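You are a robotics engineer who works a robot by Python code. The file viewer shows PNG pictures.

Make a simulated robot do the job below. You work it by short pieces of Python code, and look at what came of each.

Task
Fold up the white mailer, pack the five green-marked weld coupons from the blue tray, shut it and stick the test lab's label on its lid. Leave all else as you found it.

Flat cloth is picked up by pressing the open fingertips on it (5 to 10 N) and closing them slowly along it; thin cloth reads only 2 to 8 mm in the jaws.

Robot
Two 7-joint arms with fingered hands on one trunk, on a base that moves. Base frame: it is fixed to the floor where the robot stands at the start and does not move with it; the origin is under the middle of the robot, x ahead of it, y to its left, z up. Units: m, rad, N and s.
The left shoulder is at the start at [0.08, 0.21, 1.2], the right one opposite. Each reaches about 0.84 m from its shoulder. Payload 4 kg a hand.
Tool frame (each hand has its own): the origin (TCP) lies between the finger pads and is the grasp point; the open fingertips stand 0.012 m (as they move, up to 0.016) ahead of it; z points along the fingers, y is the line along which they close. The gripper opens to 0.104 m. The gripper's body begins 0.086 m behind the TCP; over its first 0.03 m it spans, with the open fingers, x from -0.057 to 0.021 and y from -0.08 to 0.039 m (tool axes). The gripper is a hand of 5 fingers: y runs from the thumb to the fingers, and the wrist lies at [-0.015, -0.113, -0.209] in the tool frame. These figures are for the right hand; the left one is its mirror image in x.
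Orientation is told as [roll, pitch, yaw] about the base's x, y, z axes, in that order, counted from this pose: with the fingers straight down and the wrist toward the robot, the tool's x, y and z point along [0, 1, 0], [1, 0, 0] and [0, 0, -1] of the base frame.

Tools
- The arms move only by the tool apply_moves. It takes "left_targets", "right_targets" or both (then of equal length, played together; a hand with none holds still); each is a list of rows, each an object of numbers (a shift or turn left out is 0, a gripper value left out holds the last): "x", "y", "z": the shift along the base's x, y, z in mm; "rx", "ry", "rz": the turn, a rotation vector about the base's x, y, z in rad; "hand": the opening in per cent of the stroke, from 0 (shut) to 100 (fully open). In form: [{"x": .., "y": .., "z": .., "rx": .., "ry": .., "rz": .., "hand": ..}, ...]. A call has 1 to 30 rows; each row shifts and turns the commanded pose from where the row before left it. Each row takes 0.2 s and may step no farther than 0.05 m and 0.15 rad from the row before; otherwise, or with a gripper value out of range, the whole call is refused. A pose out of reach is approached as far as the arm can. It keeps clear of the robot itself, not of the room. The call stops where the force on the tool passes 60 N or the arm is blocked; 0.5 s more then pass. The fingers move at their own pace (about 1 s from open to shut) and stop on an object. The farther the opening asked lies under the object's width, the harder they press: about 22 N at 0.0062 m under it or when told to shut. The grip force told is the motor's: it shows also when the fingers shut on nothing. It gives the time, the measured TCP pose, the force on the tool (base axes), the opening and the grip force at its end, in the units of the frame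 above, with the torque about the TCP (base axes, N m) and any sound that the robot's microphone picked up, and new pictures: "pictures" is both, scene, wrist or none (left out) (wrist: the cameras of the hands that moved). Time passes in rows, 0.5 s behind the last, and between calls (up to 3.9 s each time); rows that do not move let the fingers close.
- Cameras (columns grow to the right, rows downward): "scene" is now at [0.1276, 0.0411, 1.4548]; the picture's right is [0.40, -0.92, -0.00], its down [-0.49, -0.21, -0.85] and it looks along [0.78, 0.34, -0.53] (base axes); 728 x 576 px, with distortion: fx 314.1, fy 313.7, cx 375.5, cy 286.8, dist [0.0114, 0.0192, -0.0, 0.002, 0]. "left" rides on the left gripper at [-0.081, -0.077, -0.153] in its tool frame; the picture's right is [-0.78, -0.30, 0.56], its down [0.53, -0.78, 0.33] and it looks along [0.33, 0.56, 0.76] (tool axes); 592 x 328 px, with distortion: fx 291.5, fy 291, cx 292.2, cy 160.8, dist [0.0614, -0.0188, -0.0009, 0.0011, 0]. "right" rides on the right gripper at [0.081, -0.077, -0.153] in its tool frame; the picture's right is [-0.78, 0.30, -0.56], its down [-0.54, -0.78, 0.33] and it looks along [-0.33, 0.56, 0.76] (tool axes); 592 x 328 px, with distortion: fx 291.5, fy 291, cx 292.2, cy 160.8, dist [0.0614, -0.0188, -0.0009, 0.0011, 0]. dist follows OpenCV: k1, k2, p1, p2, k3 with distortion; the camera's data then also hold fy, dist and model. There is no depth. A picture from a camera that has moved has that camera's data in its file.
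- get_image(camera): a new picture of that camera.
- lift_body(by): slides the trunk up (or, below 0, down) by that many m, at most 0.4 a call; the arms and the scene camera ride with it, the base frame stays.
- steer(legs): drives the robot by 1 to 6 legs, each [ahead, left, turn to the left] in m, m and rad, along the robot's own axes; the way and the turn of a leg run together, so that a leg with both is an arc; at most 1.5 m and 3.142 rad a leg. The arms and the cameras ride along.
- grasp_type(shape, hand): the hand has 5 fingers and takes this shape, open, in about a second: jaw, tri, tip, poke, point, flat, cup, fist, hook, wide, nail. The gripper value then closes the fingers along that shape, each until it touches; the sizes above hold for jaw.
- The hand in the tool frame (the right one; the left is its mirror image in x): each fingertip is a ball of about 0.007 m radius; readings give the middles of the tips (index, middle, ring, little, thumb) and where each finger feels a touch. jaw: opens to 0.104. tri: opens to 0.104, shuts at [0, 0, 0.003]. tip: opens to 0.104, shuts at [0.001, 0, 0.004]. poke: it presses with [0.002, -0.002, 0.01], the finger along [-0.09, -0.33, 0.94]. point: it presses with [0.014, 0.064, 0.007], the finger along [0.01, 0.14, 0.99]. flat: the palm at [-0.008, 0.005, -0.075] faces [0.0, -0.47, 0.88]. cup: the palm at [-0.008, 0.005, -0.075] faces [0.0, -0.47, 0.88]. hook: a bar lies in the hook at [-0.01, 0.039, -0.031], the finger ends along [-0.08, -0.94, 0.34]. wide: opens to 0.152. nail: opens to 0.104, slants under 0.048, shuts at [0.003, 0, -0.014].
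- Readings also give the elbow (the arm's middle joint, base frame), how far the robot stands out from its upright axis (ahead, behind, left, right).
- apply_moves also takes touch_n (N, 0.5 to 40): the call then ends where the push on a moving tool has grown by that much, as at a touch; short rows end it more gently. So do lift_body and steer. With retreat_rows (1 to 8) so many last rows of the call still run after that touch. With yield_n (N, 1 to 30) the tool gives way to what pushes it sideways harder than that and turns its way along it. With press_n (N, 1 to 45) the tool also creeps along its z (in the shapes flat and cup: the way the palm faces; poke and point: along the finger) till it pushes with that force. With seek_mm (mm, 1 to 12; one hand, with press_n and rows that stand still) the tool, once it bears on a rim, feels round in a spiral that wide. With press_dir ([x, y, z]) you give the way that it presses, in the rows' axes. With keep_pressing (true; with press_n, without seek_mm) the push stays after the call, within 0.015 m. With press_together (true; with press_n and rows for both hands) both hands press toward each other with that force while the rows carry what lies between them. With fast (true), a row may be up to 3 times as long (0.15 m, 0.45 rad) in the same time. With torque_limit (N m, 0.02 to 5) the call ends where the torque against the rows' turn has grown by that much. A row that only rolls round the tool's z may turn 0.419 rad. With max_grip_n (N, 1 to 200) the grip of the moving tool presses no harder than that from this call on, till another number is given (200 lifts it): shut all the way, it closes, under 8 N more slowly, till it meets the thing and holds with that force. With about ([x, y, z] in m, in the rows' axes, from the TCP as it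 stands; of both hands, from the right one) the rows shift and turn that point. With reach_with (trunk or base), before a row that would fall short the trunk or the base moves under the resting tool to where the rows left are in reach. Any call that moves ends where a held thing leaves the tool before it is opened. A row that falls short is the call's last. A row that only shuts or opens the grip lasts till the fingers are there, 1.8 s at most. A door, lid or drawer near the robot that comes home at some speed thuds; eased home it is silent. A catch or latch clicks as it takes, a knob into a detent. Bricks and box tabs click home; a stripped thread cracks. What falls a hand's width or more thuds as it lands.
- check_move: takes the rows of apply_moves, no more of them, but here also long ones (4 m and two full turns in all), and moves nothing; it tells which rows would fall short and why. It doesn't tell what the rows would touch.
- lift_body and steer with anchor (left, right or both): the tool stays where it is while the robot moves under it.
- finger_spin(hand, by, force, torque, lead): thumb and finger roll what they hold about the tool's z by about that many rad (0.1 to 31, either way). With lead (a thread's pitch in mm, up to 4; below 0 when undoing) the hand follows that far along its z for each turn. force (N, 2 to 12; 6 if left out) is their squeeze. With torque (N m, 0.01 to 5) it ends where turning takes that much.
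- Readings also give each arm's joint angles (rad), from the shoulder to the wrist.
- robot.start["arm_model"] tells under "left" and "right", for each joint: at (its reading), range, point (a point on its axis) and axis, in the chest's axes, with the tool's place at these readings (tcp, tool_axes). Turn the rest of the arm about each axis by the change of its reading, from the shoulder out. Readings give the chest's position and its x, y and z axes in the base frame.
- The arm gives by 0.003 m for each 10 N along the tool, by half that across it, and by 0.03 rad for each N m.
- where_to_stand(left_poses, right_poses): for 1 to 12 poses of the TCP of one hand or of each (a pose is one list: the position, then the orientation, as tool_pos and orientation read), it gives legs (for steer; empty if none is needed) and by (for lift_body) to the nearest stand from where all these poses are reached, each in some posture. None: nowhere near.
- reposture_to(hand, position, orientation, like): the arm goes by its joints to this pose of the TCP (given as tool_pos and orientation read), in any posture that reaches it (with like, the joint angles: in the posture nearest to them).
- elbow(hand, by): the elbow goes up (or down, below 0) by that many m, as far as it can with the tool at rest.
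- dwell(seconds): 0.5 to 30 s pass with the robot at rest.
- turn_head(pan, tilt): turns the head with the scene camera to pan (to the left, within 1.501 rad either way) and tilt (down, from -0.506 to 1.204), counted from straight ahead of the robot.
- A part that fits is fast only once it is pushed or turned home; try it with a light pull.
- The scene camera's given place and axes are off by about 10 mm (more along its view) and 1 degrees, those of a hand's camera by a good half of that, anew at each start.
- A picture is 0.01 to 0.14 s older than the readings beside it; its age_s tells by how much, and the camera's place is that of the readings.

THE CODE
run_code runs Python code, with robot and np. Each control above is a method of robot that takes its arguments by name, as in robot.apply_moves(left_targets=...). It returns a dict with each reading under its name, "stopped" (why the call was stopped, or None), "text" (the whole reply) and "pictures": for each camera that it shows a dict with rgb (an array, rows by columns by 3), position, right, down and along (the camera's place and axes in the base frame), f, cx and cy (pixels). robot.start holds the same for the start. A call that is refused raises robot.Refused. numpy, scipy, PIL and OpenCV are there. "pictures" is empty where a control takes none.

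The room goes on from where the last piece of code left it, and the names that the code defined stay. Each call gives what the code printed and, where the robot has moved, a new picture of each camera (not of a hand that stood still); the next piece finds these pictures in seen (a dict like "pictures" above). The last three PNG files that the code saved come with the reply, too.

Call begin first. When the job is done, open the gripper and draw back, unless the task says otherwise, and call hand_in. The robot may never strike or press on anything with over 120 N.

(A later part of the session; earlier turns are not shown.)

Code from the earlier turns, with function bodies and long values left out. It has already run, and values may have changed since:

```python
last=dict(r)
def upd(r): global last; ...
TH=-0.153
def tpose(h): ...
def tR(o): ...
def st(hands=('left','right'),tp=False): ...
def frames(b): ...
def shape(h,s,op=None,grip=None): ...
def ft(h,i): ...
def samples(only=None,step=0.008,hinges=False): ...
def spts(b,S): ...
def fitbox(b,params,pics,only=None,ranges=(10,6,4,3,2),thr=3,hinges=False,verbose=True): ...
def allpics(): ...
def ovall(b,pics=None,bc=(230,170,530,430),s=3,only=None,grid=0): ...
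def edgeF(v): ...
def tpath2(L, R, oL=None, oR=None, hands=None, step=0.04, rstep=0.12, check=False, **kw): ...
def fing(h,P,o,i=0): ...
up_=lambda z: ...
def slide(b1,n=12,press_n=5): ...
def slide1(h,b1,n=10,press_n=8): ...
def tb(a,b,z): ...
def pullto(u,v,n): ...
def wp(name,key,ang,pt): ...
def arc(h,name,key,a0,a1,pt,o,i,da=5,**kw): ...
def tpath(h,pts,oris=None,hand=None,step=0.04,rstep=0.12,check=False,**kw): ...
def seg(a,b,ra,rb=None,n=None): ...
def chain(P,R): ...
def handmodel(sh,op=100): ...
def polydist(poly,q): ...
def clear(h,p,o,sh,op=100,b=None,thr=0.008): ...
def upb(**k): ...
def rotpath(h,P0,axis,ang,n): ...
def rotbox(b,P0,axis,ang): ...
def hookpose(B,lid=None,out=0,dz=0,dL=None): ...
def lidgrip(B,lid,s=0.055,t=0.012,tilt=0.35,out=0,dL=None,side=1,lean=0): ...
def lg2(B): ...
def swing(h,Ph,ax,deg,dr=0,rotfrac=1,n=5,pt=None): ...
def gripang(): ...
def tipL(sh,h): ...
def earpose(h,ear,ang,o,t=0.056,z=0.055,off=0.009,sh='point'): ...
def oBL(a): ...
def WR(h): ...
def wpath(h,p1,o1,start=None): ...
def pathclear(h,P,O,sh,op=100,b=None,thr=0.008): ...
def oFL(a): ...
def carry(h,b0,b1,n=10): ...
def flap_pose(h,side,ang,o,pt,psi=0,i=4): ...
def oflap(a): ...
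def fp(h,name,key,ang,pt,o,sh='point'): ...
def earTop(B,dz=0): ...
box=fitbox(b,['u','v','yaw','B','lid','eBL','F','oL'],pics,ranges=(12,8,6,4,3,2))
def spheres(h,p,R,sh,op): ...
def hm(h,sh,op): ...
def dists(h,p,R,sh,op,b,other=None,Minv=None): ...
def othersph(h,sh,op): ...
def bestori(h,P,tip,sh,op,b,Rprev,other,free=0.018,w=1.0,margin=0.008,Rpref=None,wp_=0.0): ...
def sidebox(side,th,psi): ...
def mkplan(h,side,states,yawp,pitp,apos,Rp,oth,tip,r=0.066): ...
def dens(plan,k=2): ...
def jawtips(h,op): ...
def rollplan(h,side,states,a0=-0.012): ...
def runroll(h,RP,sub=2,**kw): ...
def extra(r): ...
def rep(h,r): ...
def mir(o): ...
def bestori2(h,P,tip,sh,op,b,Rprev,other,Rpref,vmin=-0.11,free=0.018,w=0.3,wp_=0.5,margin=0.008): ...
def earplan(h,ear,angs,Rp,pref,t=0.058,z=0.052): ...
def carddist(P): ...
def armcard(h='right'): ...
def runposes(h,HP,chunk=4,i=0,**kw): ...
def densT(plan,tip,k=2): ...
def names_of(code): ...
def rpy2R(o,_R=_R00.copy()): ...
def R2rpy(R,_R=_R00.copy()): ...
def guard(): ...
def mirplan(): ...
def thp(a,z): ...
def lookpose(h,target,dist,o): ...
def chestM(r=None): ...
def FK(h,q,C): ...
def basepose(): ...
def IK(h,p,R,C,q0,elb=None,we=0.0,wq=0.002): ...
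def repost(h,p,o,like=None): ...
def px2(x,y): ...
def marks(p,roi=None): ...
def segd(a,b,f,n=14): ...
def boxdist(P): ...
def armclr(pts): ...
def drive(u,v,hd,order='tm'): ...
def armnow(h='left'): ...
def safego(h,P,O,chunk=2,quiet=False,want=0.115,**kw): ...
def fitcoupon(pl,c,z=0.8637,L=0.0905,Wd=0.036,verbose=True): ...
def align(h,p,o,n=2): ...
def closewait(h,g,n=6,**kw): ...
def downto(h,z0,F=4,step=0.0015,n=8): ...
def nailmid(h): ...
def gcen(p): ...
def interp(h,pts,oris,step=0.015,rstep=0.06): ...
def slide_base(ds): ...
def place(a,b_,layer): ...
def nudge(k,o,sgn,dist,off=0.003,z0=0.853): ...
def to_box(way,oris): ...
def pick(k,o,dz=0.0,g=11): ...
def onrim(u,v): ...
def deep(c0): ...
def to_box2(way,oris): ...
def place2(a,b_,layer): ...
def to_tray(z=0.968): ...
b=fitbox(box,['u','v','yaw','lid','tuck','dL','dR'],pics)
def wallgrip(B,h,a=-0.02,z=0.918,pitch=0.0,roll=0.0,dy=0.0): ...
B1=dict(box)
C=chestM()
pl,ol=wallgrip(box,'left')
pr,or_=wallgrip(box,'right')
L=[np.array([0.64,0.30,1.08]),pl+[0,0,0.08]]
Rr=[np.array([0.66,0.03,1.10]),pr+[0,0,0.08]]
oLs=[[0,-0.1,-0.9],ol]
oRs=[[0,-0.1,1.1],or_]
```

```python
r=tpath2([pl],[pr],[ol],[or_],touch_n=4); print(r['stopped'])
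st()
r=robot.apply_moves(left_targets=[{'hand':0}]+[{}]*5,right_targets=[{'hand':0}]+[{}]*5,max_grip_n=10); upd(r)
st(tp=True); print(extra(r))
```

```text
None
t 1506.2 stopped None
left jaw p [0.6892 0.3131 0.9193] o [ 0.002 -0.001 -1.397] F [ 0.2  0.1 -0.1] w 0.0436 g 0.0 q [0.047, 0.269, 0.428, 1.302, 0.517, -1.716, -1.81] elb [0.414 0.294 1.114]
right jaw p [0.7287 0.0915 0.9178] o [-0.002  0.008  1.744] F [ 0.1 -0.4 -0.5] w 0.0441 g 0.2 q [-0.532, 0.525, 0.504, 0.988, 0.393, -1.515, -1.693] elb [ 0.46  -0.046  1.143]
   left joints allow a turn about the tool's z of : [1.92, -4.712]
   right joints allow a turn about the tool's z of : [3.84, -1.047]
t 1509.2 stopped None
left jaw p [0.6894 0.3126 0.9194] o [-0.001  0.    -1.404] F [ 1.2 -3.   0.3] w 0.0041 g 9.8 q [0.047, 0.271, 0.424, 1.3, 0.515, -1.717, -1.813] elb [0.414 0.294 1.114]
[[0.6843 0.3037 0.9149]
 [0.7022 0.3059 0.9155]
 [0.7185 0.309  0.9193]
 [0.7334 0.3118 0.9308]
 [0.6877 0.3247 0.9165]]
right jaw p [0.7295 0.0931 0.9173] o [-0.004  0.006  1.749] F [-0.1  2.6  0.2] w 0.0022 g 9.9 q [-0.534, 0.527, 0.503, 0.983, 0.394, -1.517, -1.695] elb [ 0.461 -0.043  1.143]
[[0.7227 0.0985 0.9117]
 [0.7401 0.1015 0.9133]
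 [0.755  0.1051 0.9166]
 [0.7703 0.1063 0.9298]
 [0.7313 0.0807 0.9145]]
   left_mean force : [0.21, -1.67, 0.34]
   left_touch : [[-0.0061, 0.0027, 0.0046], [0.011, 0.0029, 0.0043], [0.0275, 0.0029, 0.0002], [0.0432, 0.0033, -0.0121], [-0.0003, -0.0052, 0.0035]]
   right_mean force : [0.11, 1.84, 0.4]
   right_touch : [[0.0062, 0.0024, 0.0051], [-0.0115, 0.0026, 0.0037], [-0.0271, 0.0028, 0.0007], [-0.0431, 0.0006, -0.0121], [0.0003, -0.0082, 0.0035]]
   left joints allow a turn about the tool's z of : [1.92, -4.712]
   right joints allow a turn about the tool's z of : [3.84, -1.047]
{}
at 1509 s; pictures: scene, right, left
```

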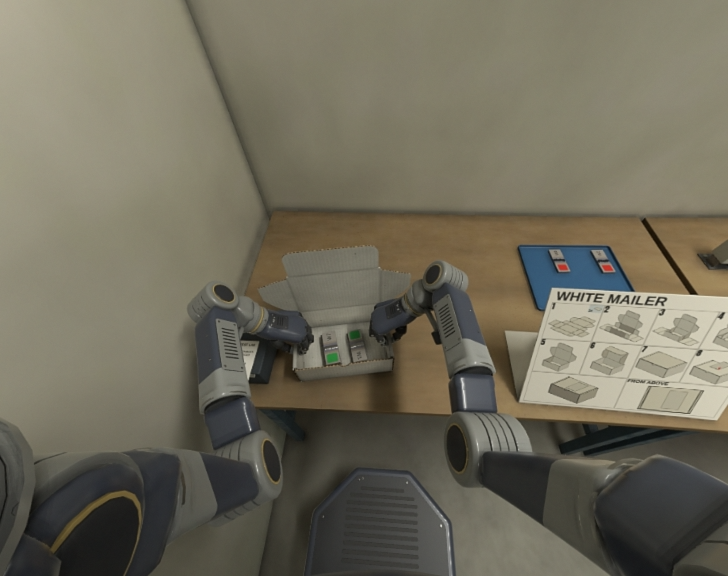

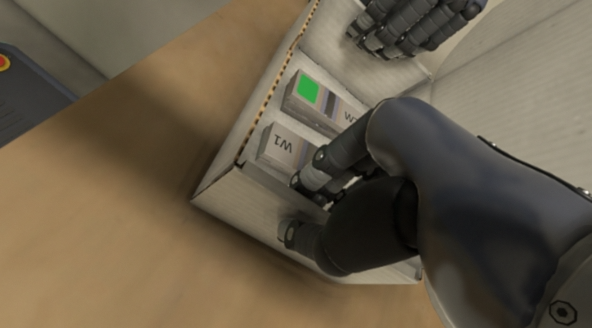

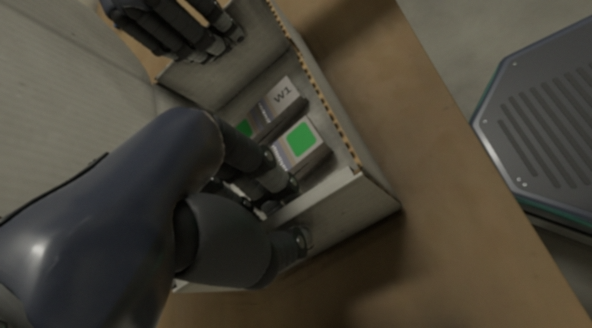

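```python
B0=dict(box); N=12
Ls=[];Rs=[];oLs=[];oRs=[]
for k in range(1,N+1):
    f=k/N; f=0.5-0.5*np.cos(np.pi*f)
    B=dict(B0); B.update(u=B0['u']+(0.705-B0['u'])*f,v=B0['v']+(0.095-B0['v'])*f,yaw=B0['yaw']*(1-f))
    p,o=wallgrip(B,'left',z=0.9195); Ls.append(p); oLs.append(o)
    p,o=wallgrip(B,'right',z=0.9185); Rs.append(p); oRs.append(o)
r=tpath2(Ls,Rs,oLs,oRs); print(r['stopped'],extra(r))
st()
```

```text
None {}
t 1511.9 stopped None
left jaw p [0.6861 0.2071 0.9187] o [ 0.    -0.011 -1.567] F [-0.8 -1.   1.6] w 0.0042 g 9.8 q [-0.166, 0.232, 0.298, 1.328, 0.581, -1.623, -1.674] elb [0.402 0.283 1.116]
right jaw p [ 0.6834 -0.0155  0.9196] o [ 0.    -0.006  1.578] F [ 1.8  4.9 -2.3] w 0.0021 g 9.9 q [-0.464, 0.271, 0.635, 1.316, 0.485, -1.639, -1.721] elb [ 0.401 -0.081  1.118]
   left_touch : [[-0.0057, 0.0035, 0.0031], [0.0116, 0.003, 0.004], [0.0273, 0.0034, 0.0], [0.042, 0.0022, -0.012], [-0.0008, -0.0072, 0.0037]]
   right_touch : [[0.0062, 0.0019, 0.0046], [-0.0107, 0.0023, 0.0044], [-0.027, 0.0025, 0.0018], [-0.042, 0.0022, -0.0126], [-0.0006, -0.0076, 0.0028]]
   left joints allow a turn about the tool's z of : [2.094, -4.538]
   right joints allow a turn about the tool's z of : [4.538, -2.094]
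at 1512 s; pictures: scene, right, left
```

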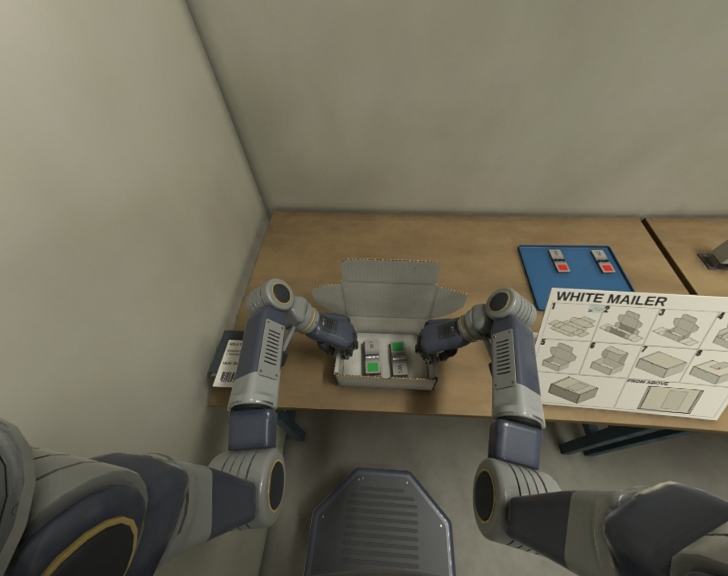

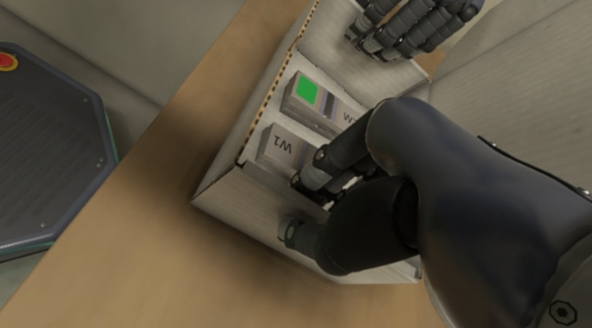

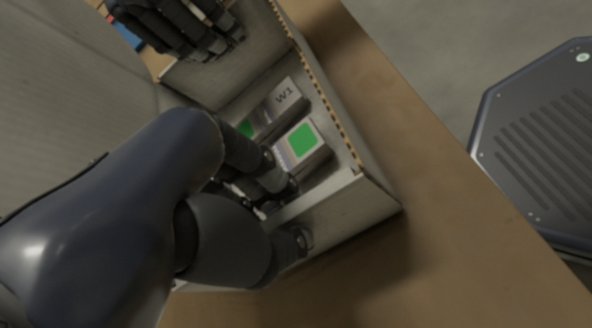

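```python
r=robot.apply_moves(left_targets=[{'hand':35}]+[{}]*3,right_targets=[{'hand':35}]+[{}]*3); upd(r)
upb(u=0.705,v=0.095,yaw=0.0)
pl=tpose('left')[0]; pr=tpose('right')[0]
Ls=[pl+[0,0,0.07],np.array([0.60,0.27,1.08])]; Rs=[pr+[0,0,0.07],np.array([0.60,-0.08,1.08])]
oLs=[[0,0,-1.57],[0,-0.4,-0.5]]; oRs=[[0,0,1.57],[0,-0.4,0.5]]
print(pathclear('left',Ls,oLs,'jaw',35,box),pathclear('right',Rs,oRs,'jaw',35,box))
r=tpath2(Ls,Rs,oLs,oRs); st()
pics=allpics()
b=fitbox(box,['u','v','yaw','lid','tuck','dL','dR'],pics)
upb(**{k:b[k] for k in ['u','v','yaw','lid','tuck','dL','dR']})
```

```text
{} {}
t 1518.7 stopped None
left jaw p [0.6004 0.2702 1.0776] o [ 0.    -0.394 -0.498] F [ 0.7 -0.5  0.5] w 0.0366 g 0.1 q [0.108, -0.618, 0.318, 2.267, 1.037, -1.021, -1.056] elb [0.165 0.274 1.179]
right jaw p [ 0.6006 -0.084   1.0809] o [ 0.009 -0.402  0.489] F [-0.7  0.7 -0.2] w 0.0349 g 0.0 q [-0.23, -0.689, 0.449, 2.271, 1.023, -0.826, -0.885] elb [ 0.144 -0.156  1.192]
   left joints allow a turn about the tool's z of : [1.047, -0.349]
   right joints allow a turn about the tool's z of : [0.524, -1.92]
{'u': 0.7218, 'v': 0.2049, 'yaw': 0.2593, 'lid': 10.8, 'tuck': -3.4, 'dL': -3.9, 'dR': -35.4} n [44, 41, 23] med 0.43
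at 1519 s; pictures: scene, right, left
```

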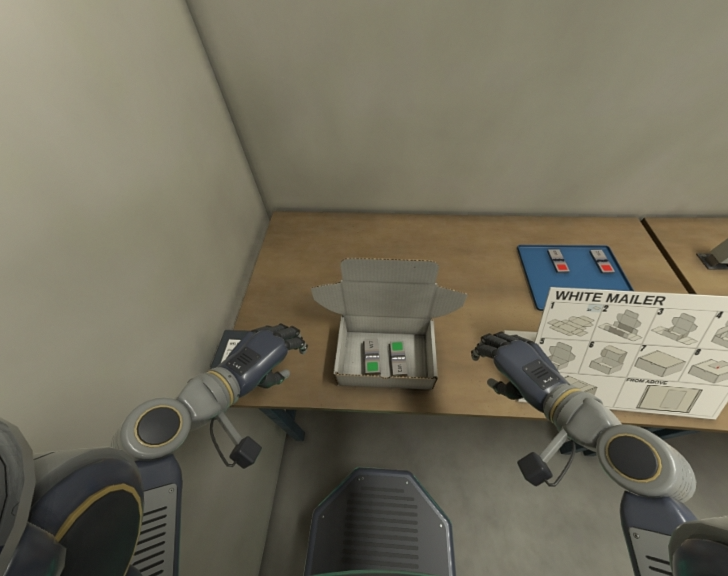

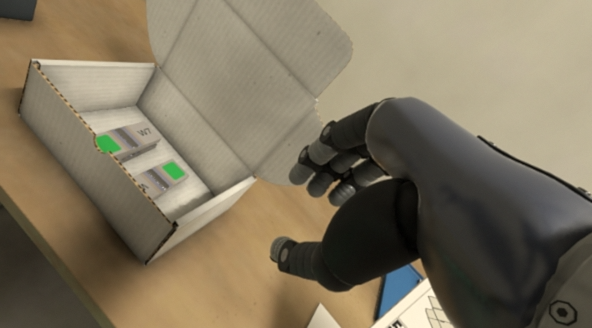

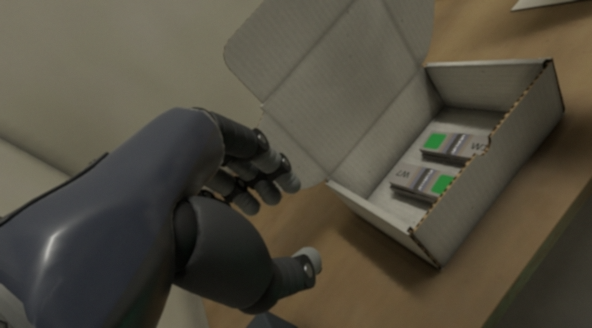

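```python
box.update(u=0.705,v=0.095,yaw=0.0,lid=2.9,tuck=0.6,dL=-1,dR=-1)
b=fitbox(box,['u','v','yaw','lid','tuck','dL','dR'],pics)
box.update({k:float(b[k]) for k in ['u','v','yaw','lid','tuck','dL','dR']})
print(box)
ovall(box,pics,bc=(270,220,520,420),s=3)
Fr=frames(box); print(Fr.keys())
for k in ['lid','tuck','dL','dR']:
    print(k,np.round(Fr[k],4) if isinstance(Fr[k],np.ndarray) else Fr[k])
```

```text
{'u': 0.7074, 'v': 0.0955, 'yaw': 0.009, 'lid': 2.8, 'tuck': 0.8, 'dL': -1.4, 'dR': -1.4} n [163, 77, 108] med 0.46
{'u': 0.7074369139300672, 'v': 0.09553246284977392, 'yaw': 0.00904963926280388, 'z': 0.852, 'pitch': 0, 'roll': 0, 'F': 89.07848812034952, 'B': 87.03805883031698, 'lid': 2.8439848523550637, 'tuck': 0.8161181809045938, 'eFL': 90, 'eFR': 90, 'eBL': 90, 'eBR': 90, 'dL': -1.361126409023106, 'dR': -1.4080355875867652, 'oL': 90, 'oR': 90, 'sL': 90, 'sR': 90, 'iL': 90, 'iR': 90}
dict_keys(['base', 'F', 'B', 'lid', 'tuck', 'eFL', 'eBL', 'dL', 'oL', 'sL', 'iL', 'eFR', 'eBR', 'dR', 'oR', 'sR', 'iR'])
lid [[ 0.0021 -0.009  -1.      0.7866]
 [ 0.      1.     -0.009   0.0962]
 [ 1.      0.      0.0021  0.9329]
 [ 0.      0.      0.      1.    ]]
tuck [[-0.0122 -0.009  -0.9999  0.7869]
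 [-0.0001  1.     -0.009   0.0963]
 [ 0.9999  0.     -0.0122  1.0789]
 [ 0.      0.      0.      1.    ]]
dL [[ 0.0021  0.0147 -0.9999  0.7857]
 [ 0.      0.9999  0.0147  0.2012]
 [ 1.     -0.      0.0021  0.9329]
 [ 0.      0.      0.      1.    ]]
dR [[ 0.0021 -0.0336 -0.9994  0.7876]
 [ 0.      0.9994 -0.0336 -0.0087]
 [ 1.      0.0001  0.0021  0.9329]
 [ 0.      0.      0.      1.    ]]
at 1519 s; pictures: ov.png
```

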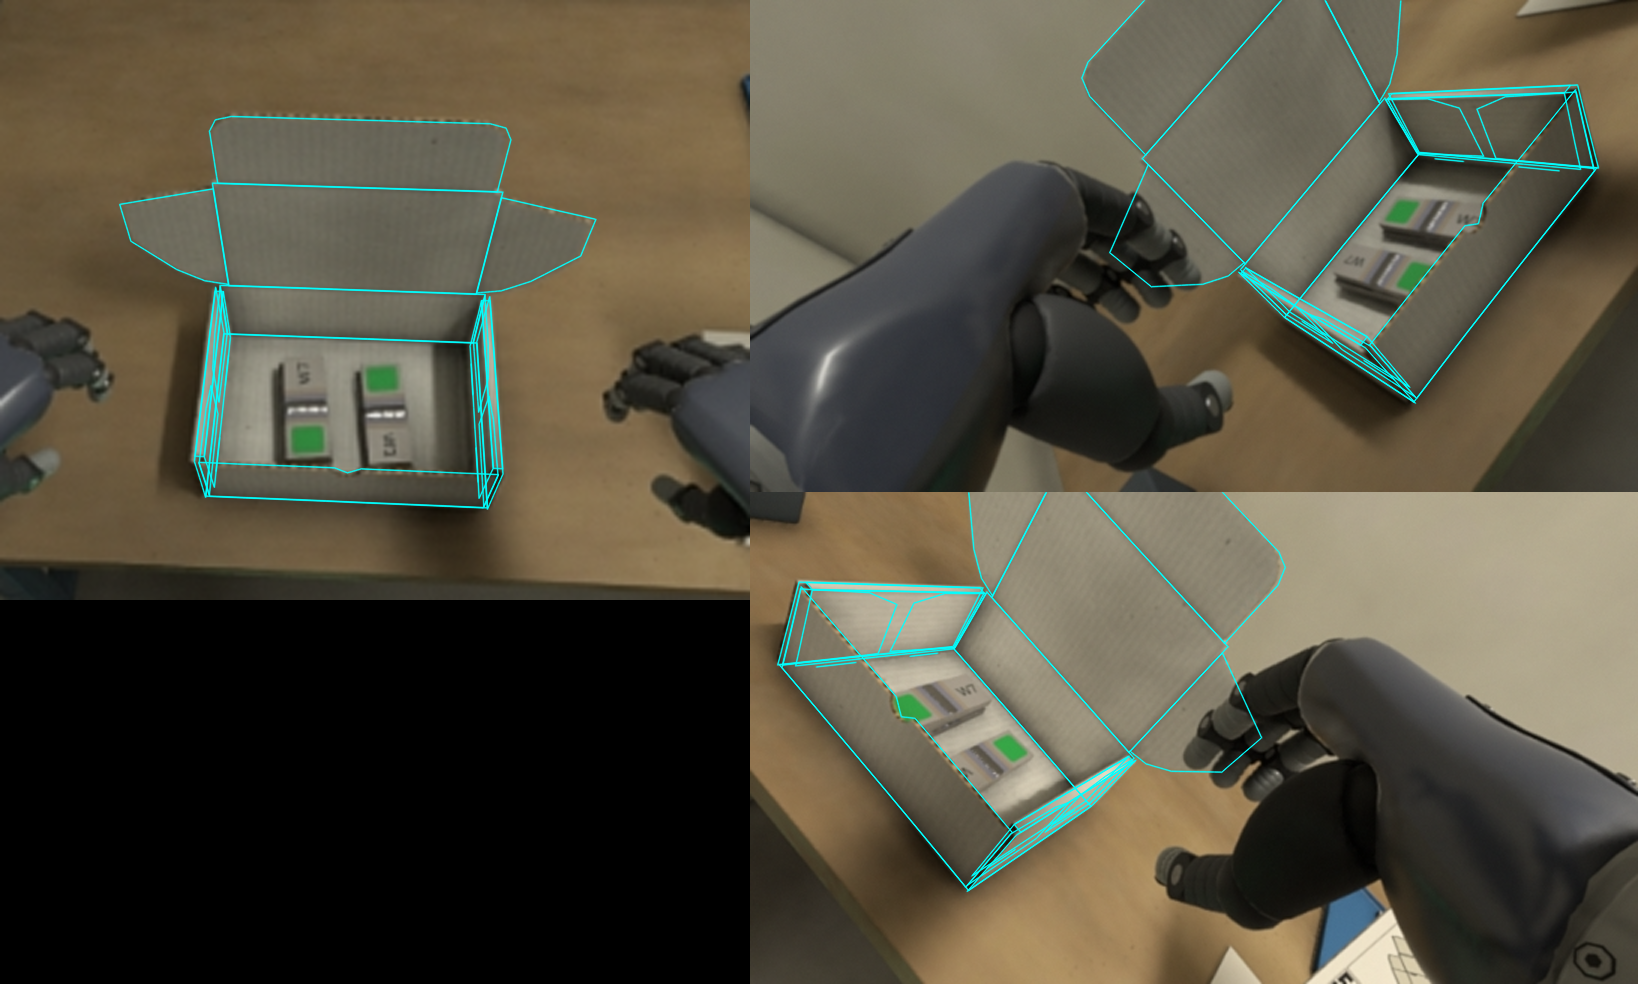

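```python
def PP(B,name,x,y,z=0.0):
    return (frames(B)[name]@np.array([x,y,z,1.0]))[:3]
def mod(B,**k):
    D=dict(B); D.update(k); return D
print(jawtips('left',100), jawtips('right',60))
def flapplan(B,h,angs,s=0.093,t=0.055,op=100,roll=0.35,pitch=-0.2,yaw=0.0,off=0.0085):
    sg=1 if h=='left' else -1; key='dL' if h=='left' else 'dR'
    tip=np.array(jawtips(h,op))[0]
    out=[]
    for d in angs:
        D=mod(B,**{key:d}); P=PP(D,key,s,sg*t,-off)
        o=[-sg*roll,pitch,B['yaw']+sg*yaw]
        out.append((P-tR(o)@tip,o,D))
    return out
print(tR([-0.35,-0.2,0]).round(2))
```

```text
(array([0.011, 0.059, 0.004]), array([ 0.    , -0.06  ,  0.0025])) (array([-0.011 ,  0.0382,  0.004 ]), array([ 0.    , -0.0392,  0.0025]))
[[ 0.07  0.98  0.19]
 [ 0.94  0.   -0.34]
 [-0.34  0.2  -0.92]]
at 1519 s; pictures: none, as the robot has not moved
```

```python
def flapplan(B,h,angs,s=0.093,t=0.055,op=100,roll=0.35,pitch=-0.2,yaw=0.0,off=0.0085):
    sg=1 if h=='left' else -1; key='dL' if h=='left' else 'dR'
    tip=np.array(jawtips(h,op)[0]); tip[0]=-sg*0.006; tip[2]=0.003
    out=[]
    for d in angs:
        D=mod(B,**{key:d}); P=PP(D,key,s,sg*t,-off)
        o=[-sg*roll,pitch,B['yaw']+sg*yaw]
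        out.append((P-tR(o)@tip,o,D))
    return out
for op in (100,70):
  for p,o,D in flapplan(box,'left',[-10,0,15,30,45,60,75,90],op=op):
    print(op,D['dL'],p.round(3),clear('left',p,o,'jaw',op,D,thr=0.006))
def tuckgrip(B,h,d=0.062,b=0.0,pitch=-0.3,yaw=0.0):
    return PP(B,'tuck',d,b),[0,pitch,B['yaw']+yaw]
pT,oT=tuckgrip(box,'right',b=-0.055)
print(pT,clear('right',pT,oT,'jaw',50,box,thr=0.01))
print(tpath('right',[np.array([0.66,0.0,1.19]),pT+[-0.008,0,0.05],pT],[[0,-0.35,0.2],oT,oT],check=True))
```

```text
100 -10 [0.745 0.26  1.015] [('index', 'dL', -6), ('middle', 'dL', -4), ('ring', 'dL', 5)]
100 0 [0.736 0.262 1.015] [('index', 'dL', -6), ('middle', 'dL', -1)]
100 15 [0.721 0.263 1.015] [('index', 'dL', -7), ('middle', 'dL', 4)]
100 30 [0.707 0.259 1.015] [('index', 'dL', -9)]
100 45 [0.695 0.252 1.015] [('index', 'dL', -7)]
100 60 [0.684 0.242 1.015] [('index', 'dL', -3)]
100 75 [0.677 0.229 1.015] [('index', 'dL', -2)]
100 90 [0.673 0.215 1.015] [('index', 'dL', -2)]
70 -10 [0.761 0.26  1.018] [('index', 'dL', -9), ('middle', 'dL', -3), ('ring', 'dL', 5)]
70 0 [0.751 0.263 1.018] [('index', 'dL', -8), ('middle', 'dL', 1)]
70 15 [0.737 0.263 1.018] [('index', 'dL', -8), ('middle', 'dL', 5)]
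70 30 [0.723 0.259 1.018] [('index', 'dL', -6)]
70 45 [0.71  0.252 1.018] [('index', 'dL', -3)]
70 60 [0.699 0.242 1.018] [('index', 'dL', -2)]
70 75 [0.692 0.23  1.018] [('index', 'dL', -2)]
70 90 [0.688 0.216 1.018] [('index', 'dL', -2)]
[0.7867 0.0412 1.1409] []
every row is in reach
right fingertips at the last pose, as now bent (base frame): [[0.809, -0.076, 1.145], [0.806, -0.093, 1.145], [0.803, -0.11, 1.149], [0.799, -0.124, 1.161], [0.759, -0.075, 1.131]]
at 1519 s; pictures: scene
```

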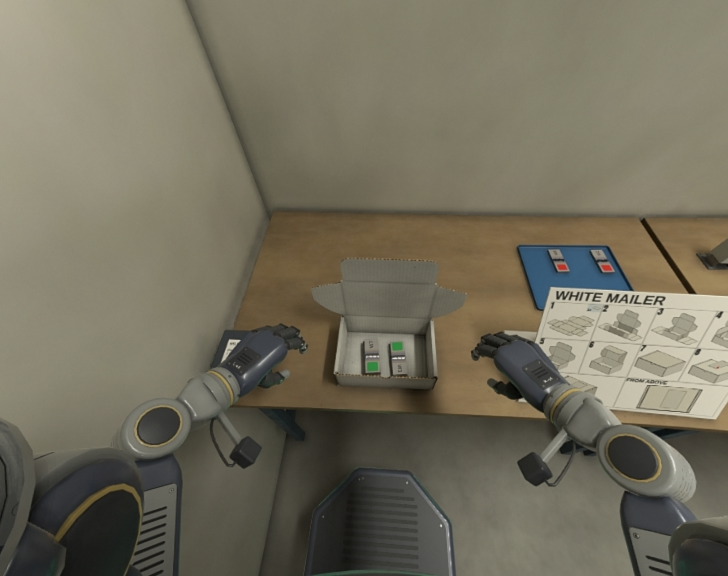

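```python
def flapplan2(B,h,angs,op=80):
    out=[]
    for d in angs:
        pit=np.interp(d,[30,80],[0.08,-0.2])
        out+=flapplan(B,h,[d],s=0.098,t=0.055,op=op,roll=0.35,pitch=pit)
    return out
for p,o,D in flapplan2(box,'left',[-12,0,15,30,45,60,75,90]):
    print(D['dL'],p.round(3),clear('left',p,o,'jaw',80,D,thr=0.006))
shape('right','jaw',50,8)
P=[np.array([0.66,-0.01,1.19]),pT+[-0.008,0,0.05]];O=[[0,-0.35,0.2],oT]
print(pathclear('right',P,O,'jaw',50,box))
r=tpath('right',P,O); st(('right',))
```

```text
-12 [0.757 0.26  1.035] [('index', 'dL', -6), ('middle', 'dL', -4), ('ring', 'dL', 4)]
0 [0.745 0.263 1.036] [('index', 'dL', -5), ('middle', 'dL', -1)]
15 [0.731 0.263 1.036] [('index', 'dL', -4), ('middle', 'dL', 3)]
30 [0.717 0.259 1.036] [('index', 'dL', -2)]
45 [0.704 0.252 1.032] [('index', 'dL', -2)]
60 [0.694 0.242 1.027] [('index', 'dL', -2)]
75 [0.687 0.229 1.023] [('index', 'dL', -2)]
90 [0.683 0.215 1.022] [('index', 'dL', -2)]
{}
t 1521.9 stopped None
right jaw p [0.7763 0.0429 1.1928] o [-0.003 -0.293  0.005] F [-0.1 -0.5 -0.2] w 0.0515 g 0.1 q [-0.318, 0.433, -0.251, 1.955, -0.358, -1.545, 0.429] elb [ 0.451 -0.089  1.13 ]
   right joints allow a turn about the tool's z of : [3.142, -4.189]
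at 1522 s; pictures: scene, right
```

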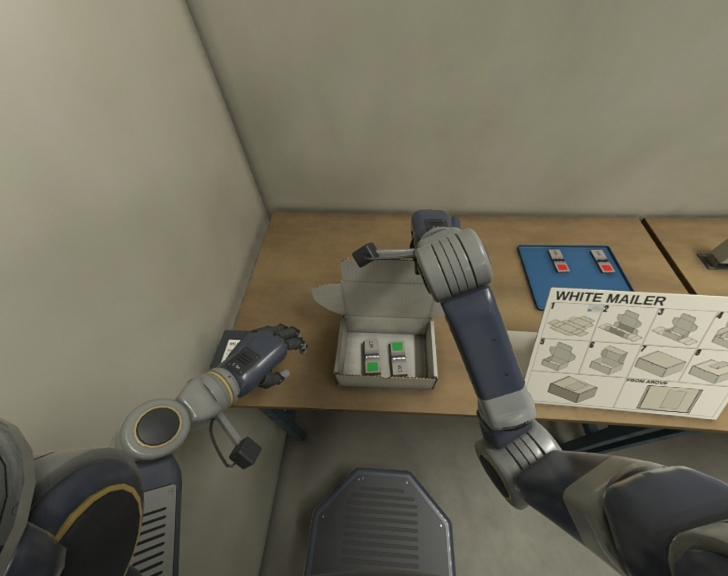

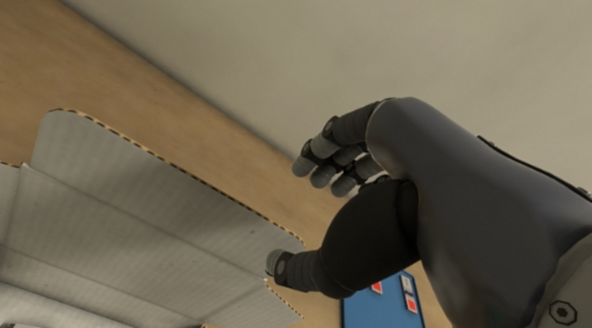

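```python
r=tpath('right',[pT],[oT],touch_n=3); print(r['stopped'])
closewait('right',8); st(('right',),tp=True)
shape('left','jaw',80,8)
pl0,ol0,_=flapplan2(box,'left',[-14])[0]
P=[np.array([0.66,0.30,1.12]),pl0+[0,0.015,0.07]];O=[[-0.2,-0.15,-0.15],ol0]
print(pathclear('left',P,O,'jaw',80,box))
r=tpath('left',P,O); st(('left',))
```

```text
None
t 1527.5 stopped None
right jaw p [0.7879 0.0408 1.1388] o [-0.005 -0.298  0.01 ] F [0.5 0.9 0.4] w 0.0001 g 8.0 q [-0.29, 0.307, -0.25, 1.873, -0.375, -1.333, 0.469] elb [ 0.419 -0.103  1.119]
[[ 0.7924  0.0465  1.1362]
 [ 0.7949  0.0296  1.1376]
 [ 0.7934  0.0127  1.1399]
 [ 0.7875 -0.0026  1.1516]
 [ 0.7802  0.0404  1.1337]]
   left_mean force : [-0.09, 0.06, 0.07]
   right_mean force : [-0.04, 0.08, 0.16]
   right_touch : [[0.0052, 0.0003, 0.0025], [-0.0109, -0.0001, 0.0031], [-0.0274, 0.0012, -0.0001], [-0.0387, 0.0021, -0.0091], [-0.0006, -0.0038, 0.0054]]
   right joints allow a turn about the tool's z of : [3.142, -4.014]
{}
t 1531.0 stopped None
left jaw p [0.7573 0.2758 1.107 ] o [-0.347  0.084  0.014] F [-0.6 -0.7 -0.9] w 0.0822 g 0.0 q [0.009, 0.326, 0.23, 1.857, 0.323, -1.651, 0.017] elb [0.428 0.296 1.119]
   right_touch : [[0.0049, 0.0001, 0.0025], [-0.0111, 0.0004, 0.0019], [-0.0271, -0.0004, -0.0013], [-0.0391, 0.0027, -0.009], [-0.0001, -0.0036, 0.0053]]
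   left joints allow a turn about the tool's z of : [3.316, -3.491]
at 1531 s; pictures: scene, right, left
```

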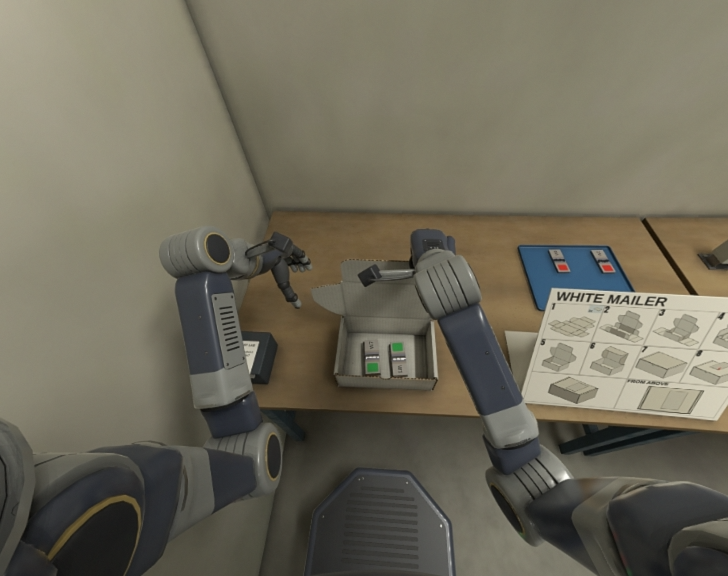

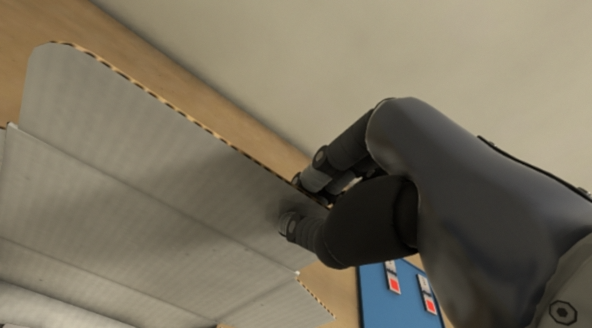

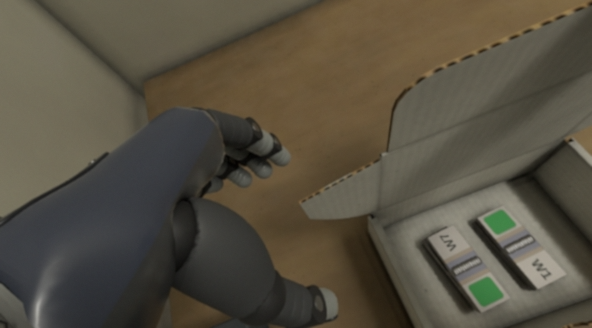

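```python
def FF(h):
    f=np.array(last[h+'_contact_force']); c,s=np.cos(TH),np.sin(TH)
    return np.array([c*f[0]+s*f[1],-s*f[0]+c*f[1],f[2]])
r=tpath('left',[pl0],[ol0],touch_n=3); print(r['stopped'])
for angs in ([-6,0,7,14],[21,28],[35,42,49]):
    pl=flapplan2(box,'left',angs)
    r=tpath('left',[x[0] for x in pl],[x[1] for x in pl])
    print(angs[-1],r['stopped'],'FL',FF('left').round(1),'FR',FF('right').round(1),last.get('left_touch'),extra(r))
```

```text
None
14 None FL [ 1.1 -0.4  0.5] FR [-1.4  1.   0.6] [[-0.0069, 0.045, 0.004], None, None, None, None] {}
28 None FL [2.5 0.4 0.2] FR [-1.6  0.8  0.4] [[-0.0079, 0.0442, 0.0049], None, None, None, None] {}
49 None FL [ 2.2  1.  -0.3] FR [-1.5 -0.   0.5] [[-0.0099, 0.0451, 0.0055], None, None, None, None] {}
at 1538 s; pictures: scene, left
```

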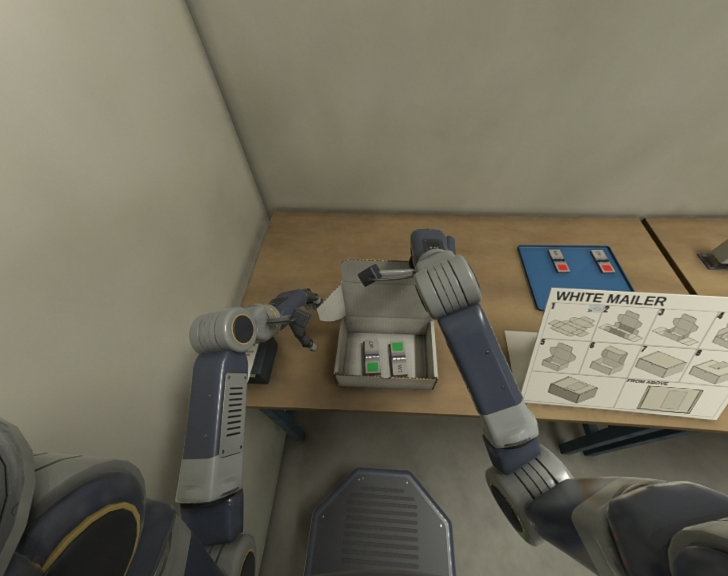

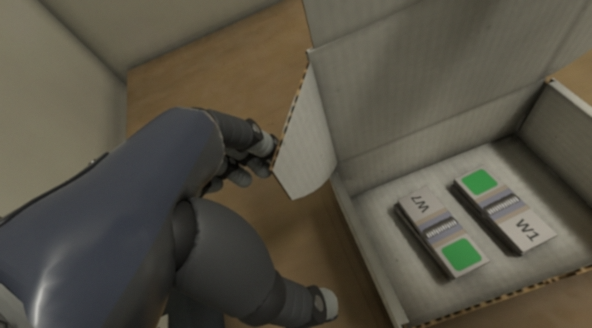

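```python
for angs in ([56,63,70],[77,84,90]):
    pl=flapplan2(box,'left',angs)
    r=tpath('left',[x[0] for x in pl],[x[1] for x in pl])
    print(angs[-1],r['stopped'],'FL',FF('left').round(1),'FR',FF('right').round(1),last.get('left_touch'),extra(r))
pics=allpics()
b=fitbox(mod(box,dL=88,lid=5,tuck=-3),['u','v','yaw','lid','tuck','dL'],pics)
ovall(b,pics,bc=(270,220,520,420),s=3)
st()
```

```text
70 None FL [1.3 2.2 0.6] FR [-0.3 -0.8 -0.1] [[-0.0103, 0.0449, 0.0063], None, None, None, None] {}
90 None FL [ 0.4  1.4 -0.3] FR [-0.3 -0.7  0.9] [[-0.0117, 0.0514, 0.0081], None, None, None, None] {}
{'u': 0.7077, 'v': 0.0959, 'yaw': 0.0005, 'lid': 3.7, 'tuck': -1.7, 'dL': 92.3} n [152, 69, 38] med 0.48
t 1539.7 stopped None
left jaw p [0.6808 0.2126 1.0215] o [-0.348 -0.194  0.01 ] F [ 0.4  1.4 -0.3] w 0.0823 g 0.0 q [-0.093, -0.333, 0.061, 2.016, 0.34, -0.826, 0.028] elb [0.233 0.308 1.136]
right jaw p [0.7879 0.0409 1.139 ] o [-0.004 -0.298  0.01 ] F [-0.3 -0.7  0.9] w 0.0001 g 8.3 q [-0.29, 0.305, -0.248, 1.876, -0.374, -1.333, 0.468] elb [ 0.416 -0.105  1.117]
   left_touch : [[-0.0117, 0.0514, 0.0081], None, None, None, None]
   right_touch : [[0.0057, -0.0005, 0.0028], [-0.0111, -0.0001, 0.0021], [-0.0275, 0.0, -0.0011], [-0.0391, 0.0013, -0.0092], [0.0004, -0.0039, 0.0051]]
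   left joints allow a turn about the tool's z of : [5.411, -1.745]
at 1540 s; pictures: scene, left, ov.png
```

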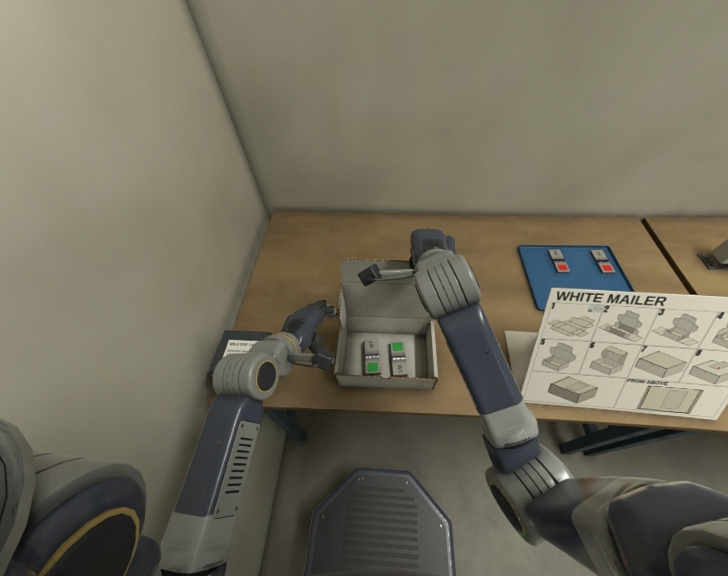

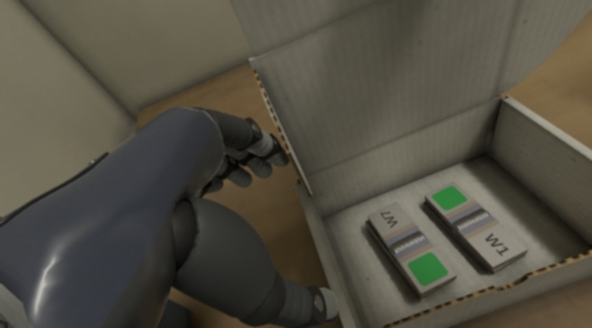

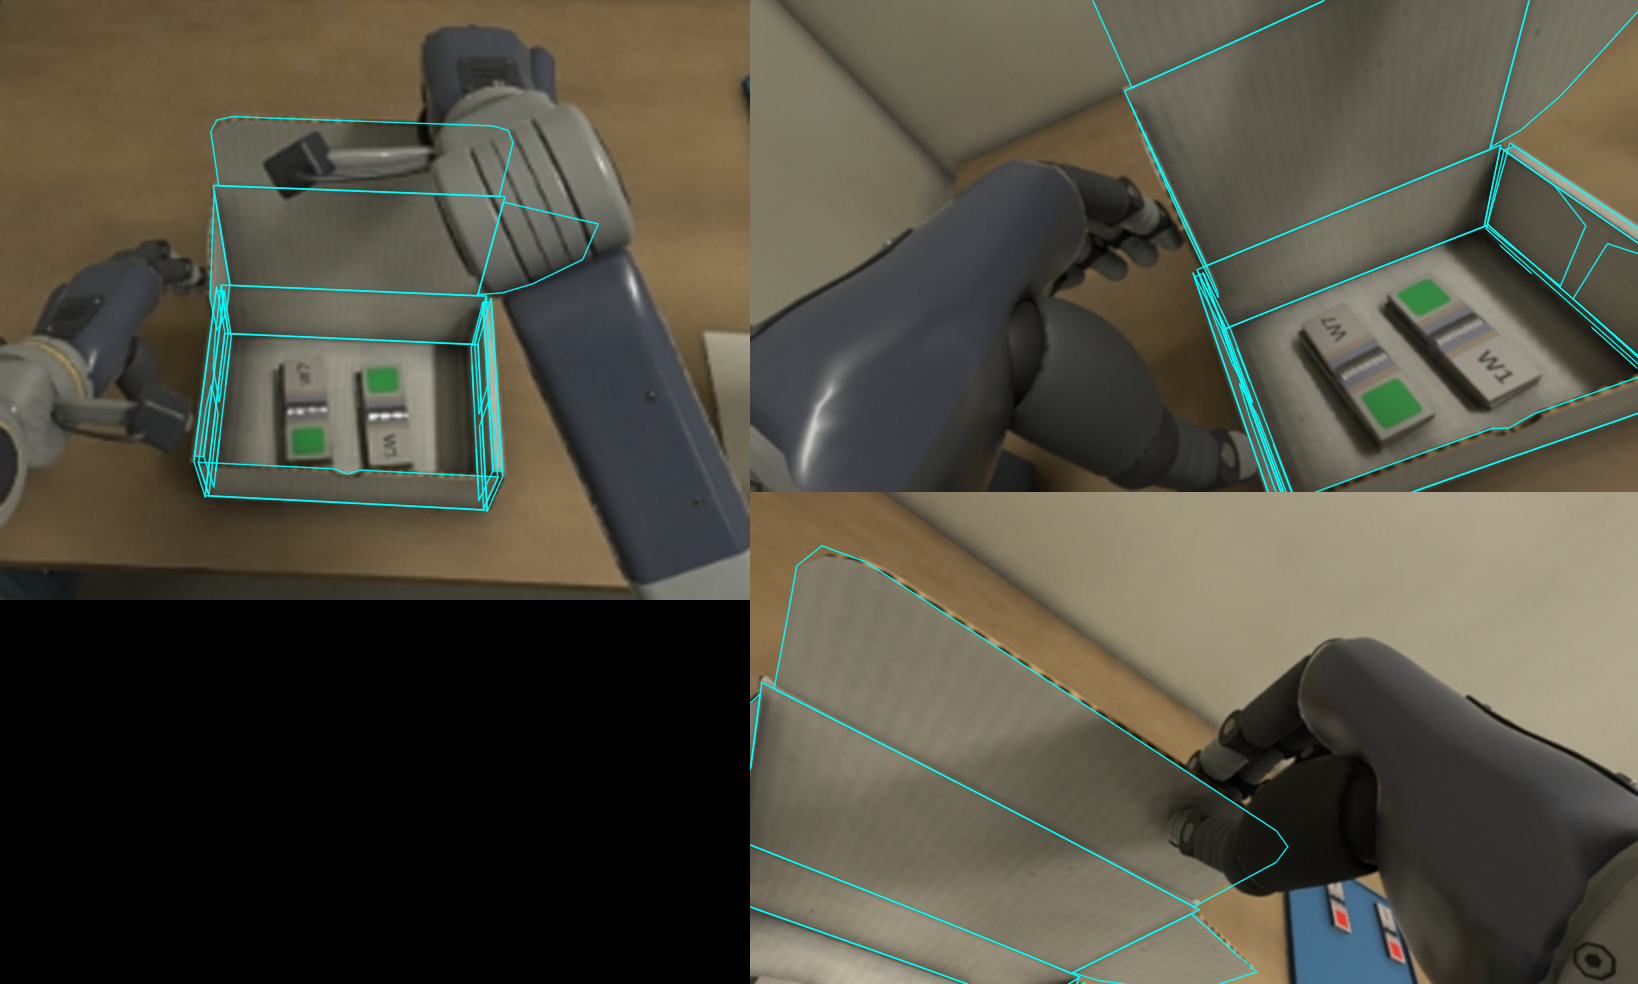

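```python
pl=flapplan2(box,'left',[78,66,54,45])
p_,o_=tpose('left')
r=tpath('left',[x[0] for x in pl]+[pl[-1][0]+[-0.0,0.03,0.01]],[o_]*5)
r=robot.apply_moves(right_targets=[{'hand':45}]+[{}]*3); upd(r)
pics=allpics()
b=fitbox(mod(box,dL=63),['u','v','yaw','lid','tuck','dL'],pics)
ovall(b,pics,bc=(270,220,520,420),s=3)
st()
```

```text
{'u': 0.7081, 'v': 0.0971, 'yaw': -0.0044, 'lid': 3.2, 'tuck': -1.5, 'dL': 57.2} n [159, 43, 40] med 0.35
t 1543.3 stopped None
left jaw p [0.7031 0.281  1.0409] o [-0.347 -0.196  0.007] F [ 0.6 -0.3  0.3] w 0.0826 g 0.0 q [-0.024, -0.204, 0.298, 1.991, 0.593, -1.051, -0.241] elb [0.272 0.297 1.123]
right jaw p [0.7879 0.0407 1.1392] o [-0.004 -0.3    0.008] F [-0.   0.2 -0.3] w 0.0469 g 0.0 q [-0.291, 0.305, -0.25, 1.876, -0.377, -1.333, 0.471] elb [ 0.421 -0.104  1.12 ]
   left_mean force : [-0.04, -0.09, 0.09]
   right_mean force : [0.25, 0.06, -0.14]
   right joints allow a turn about the tool's z of : [3.142, -4.014]
at 1543 s; pictures: scene, right, left, ov.png
```

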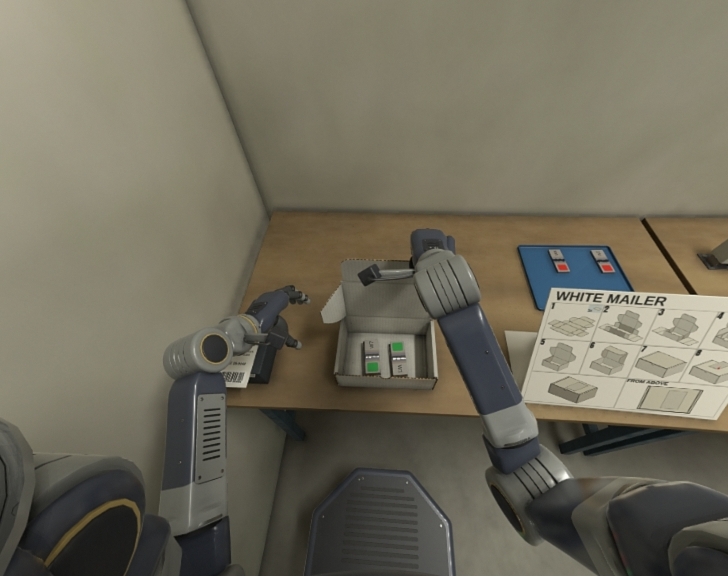

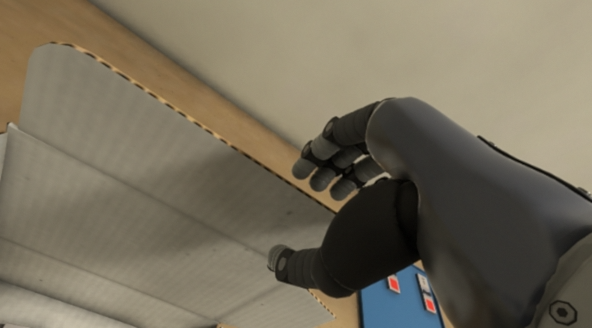

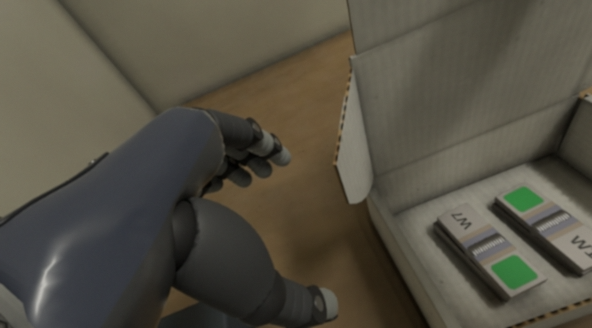

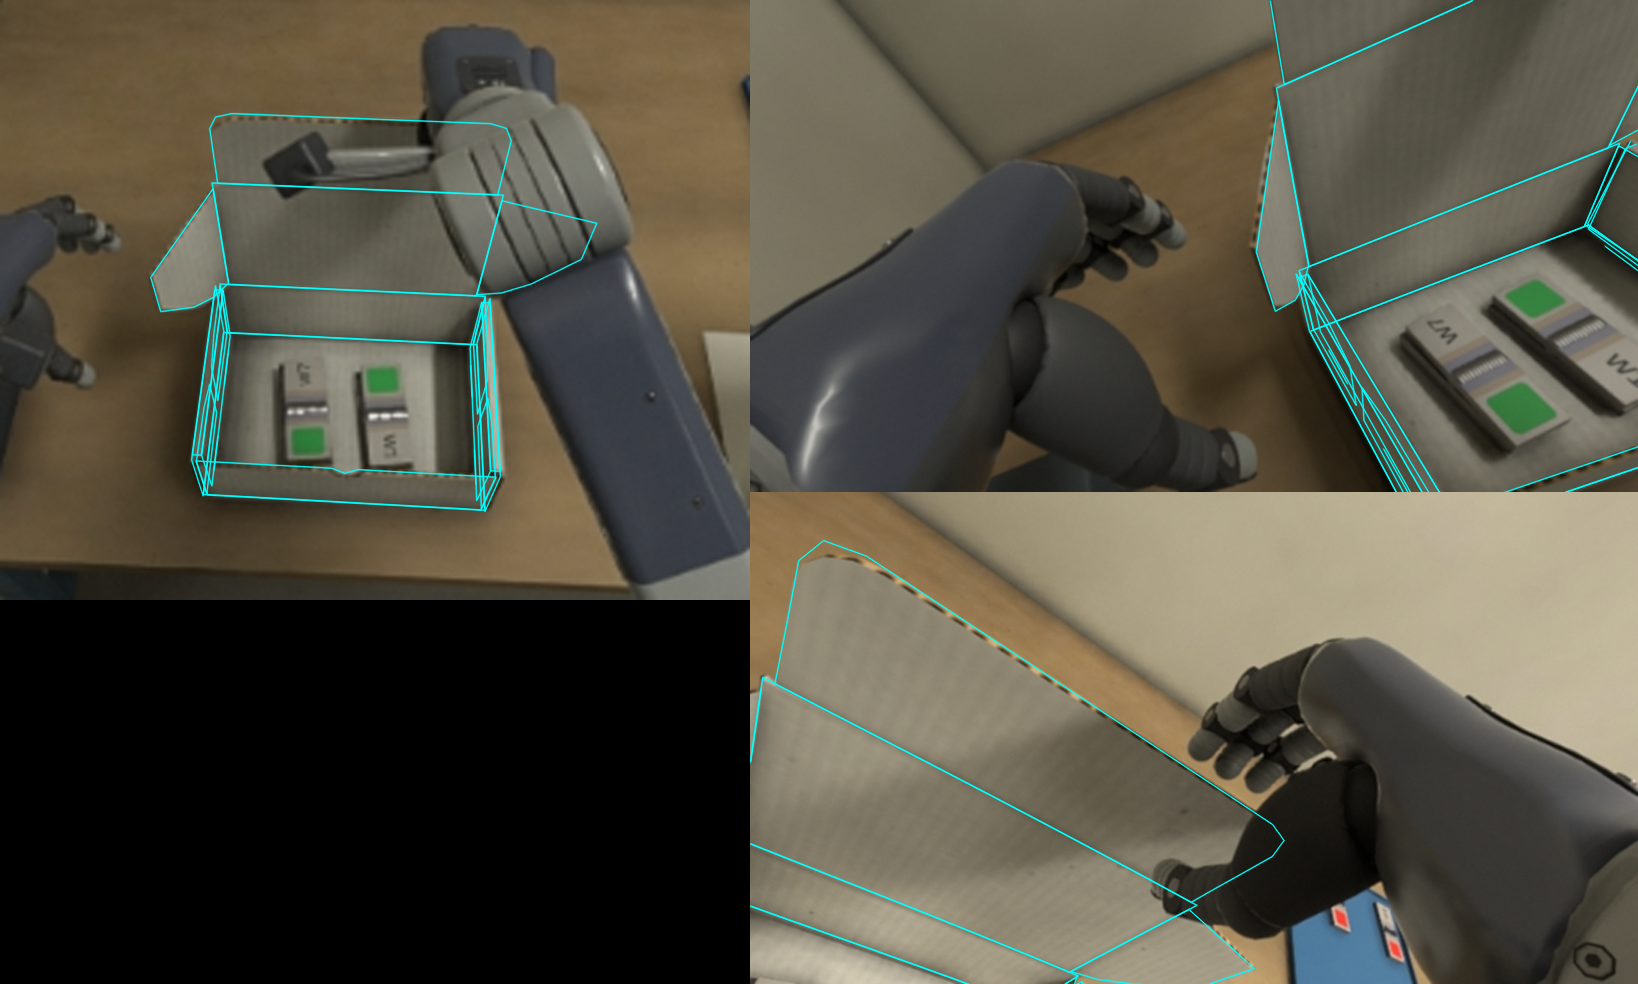

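```python
box.update(dL=57.5,lid=3.0,tuck=0.0,dR=-1.4,u=0.7077,v=0.096,yaw=0.002)
pr0,or0,_=flapplan2(box,'right',[-14])[0]
p_,o_=tpose('right')
P=[p_+[-0.008,0,0.05],p_+[-0.02,-0.09,0.05],pr0+[0,-0.015,0.07]];O=[o_,[0.2,-0.1,0],or0]
print(pathclear('right',P,O,'jaw',45,box))
r=tpath('right',P,O); shape('right','jaw',80,8); st(('right',)); print(armcard('right'))
pT,oT=tuckgrip(box,'left',b=0.045)
p_,o_=tpose('left')
P=[p_+[0,0.0,0.08],np.array([0.74,0.24,1.19]),pT+[-0.008,0,0.05]];O=[o_,[-0.1,-0.3,0],oT]
print(pathclear('left',P,O,'jaw',80,box))
r=tpath('left',P,O); shape('left','jaw',50,8); st(('left',))
```

```text
{}
t 1546.1 stopped None
right jaw p [ 0.7623 -0.081   1.1048] o [0.353 0.073 0.005] F [0.2 0.1 0.8] w 0.0821 g 0.0 q [0.047, 0.333, 0.113, 1.829, 0.342, -1.607, 0.061] elb [ 0.426 -0.122  1.124]
   left_mean force : [0.28, -0.3, 0.29]
   right_mean force : [0.14, 0.17, 0.07]
   right joints allow a turn about the tool's z of : [1.047, -3.316]
0.119
{}
t 1550.4 stopped None
left jaw p [0.7803 0.1459 1.1883] o [-0.004 -0.301 -0.002] F [ 0.8  0.8 -0.3] w 0.0509 g 0.0 q [-0.463, 0.389, -0.024, 1.979, -0.386, -1.487, 0.346] elb [0.435 0.258 1.129]
   left_mean force : [0.1, -0.07, -0.03]
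   right_mean force : [0.14, 0.11, -0.05]
   left joints allow a turn about the tool's z of : [4.189, -3.142]
at 1550 s; pictures: scene, right, left
```

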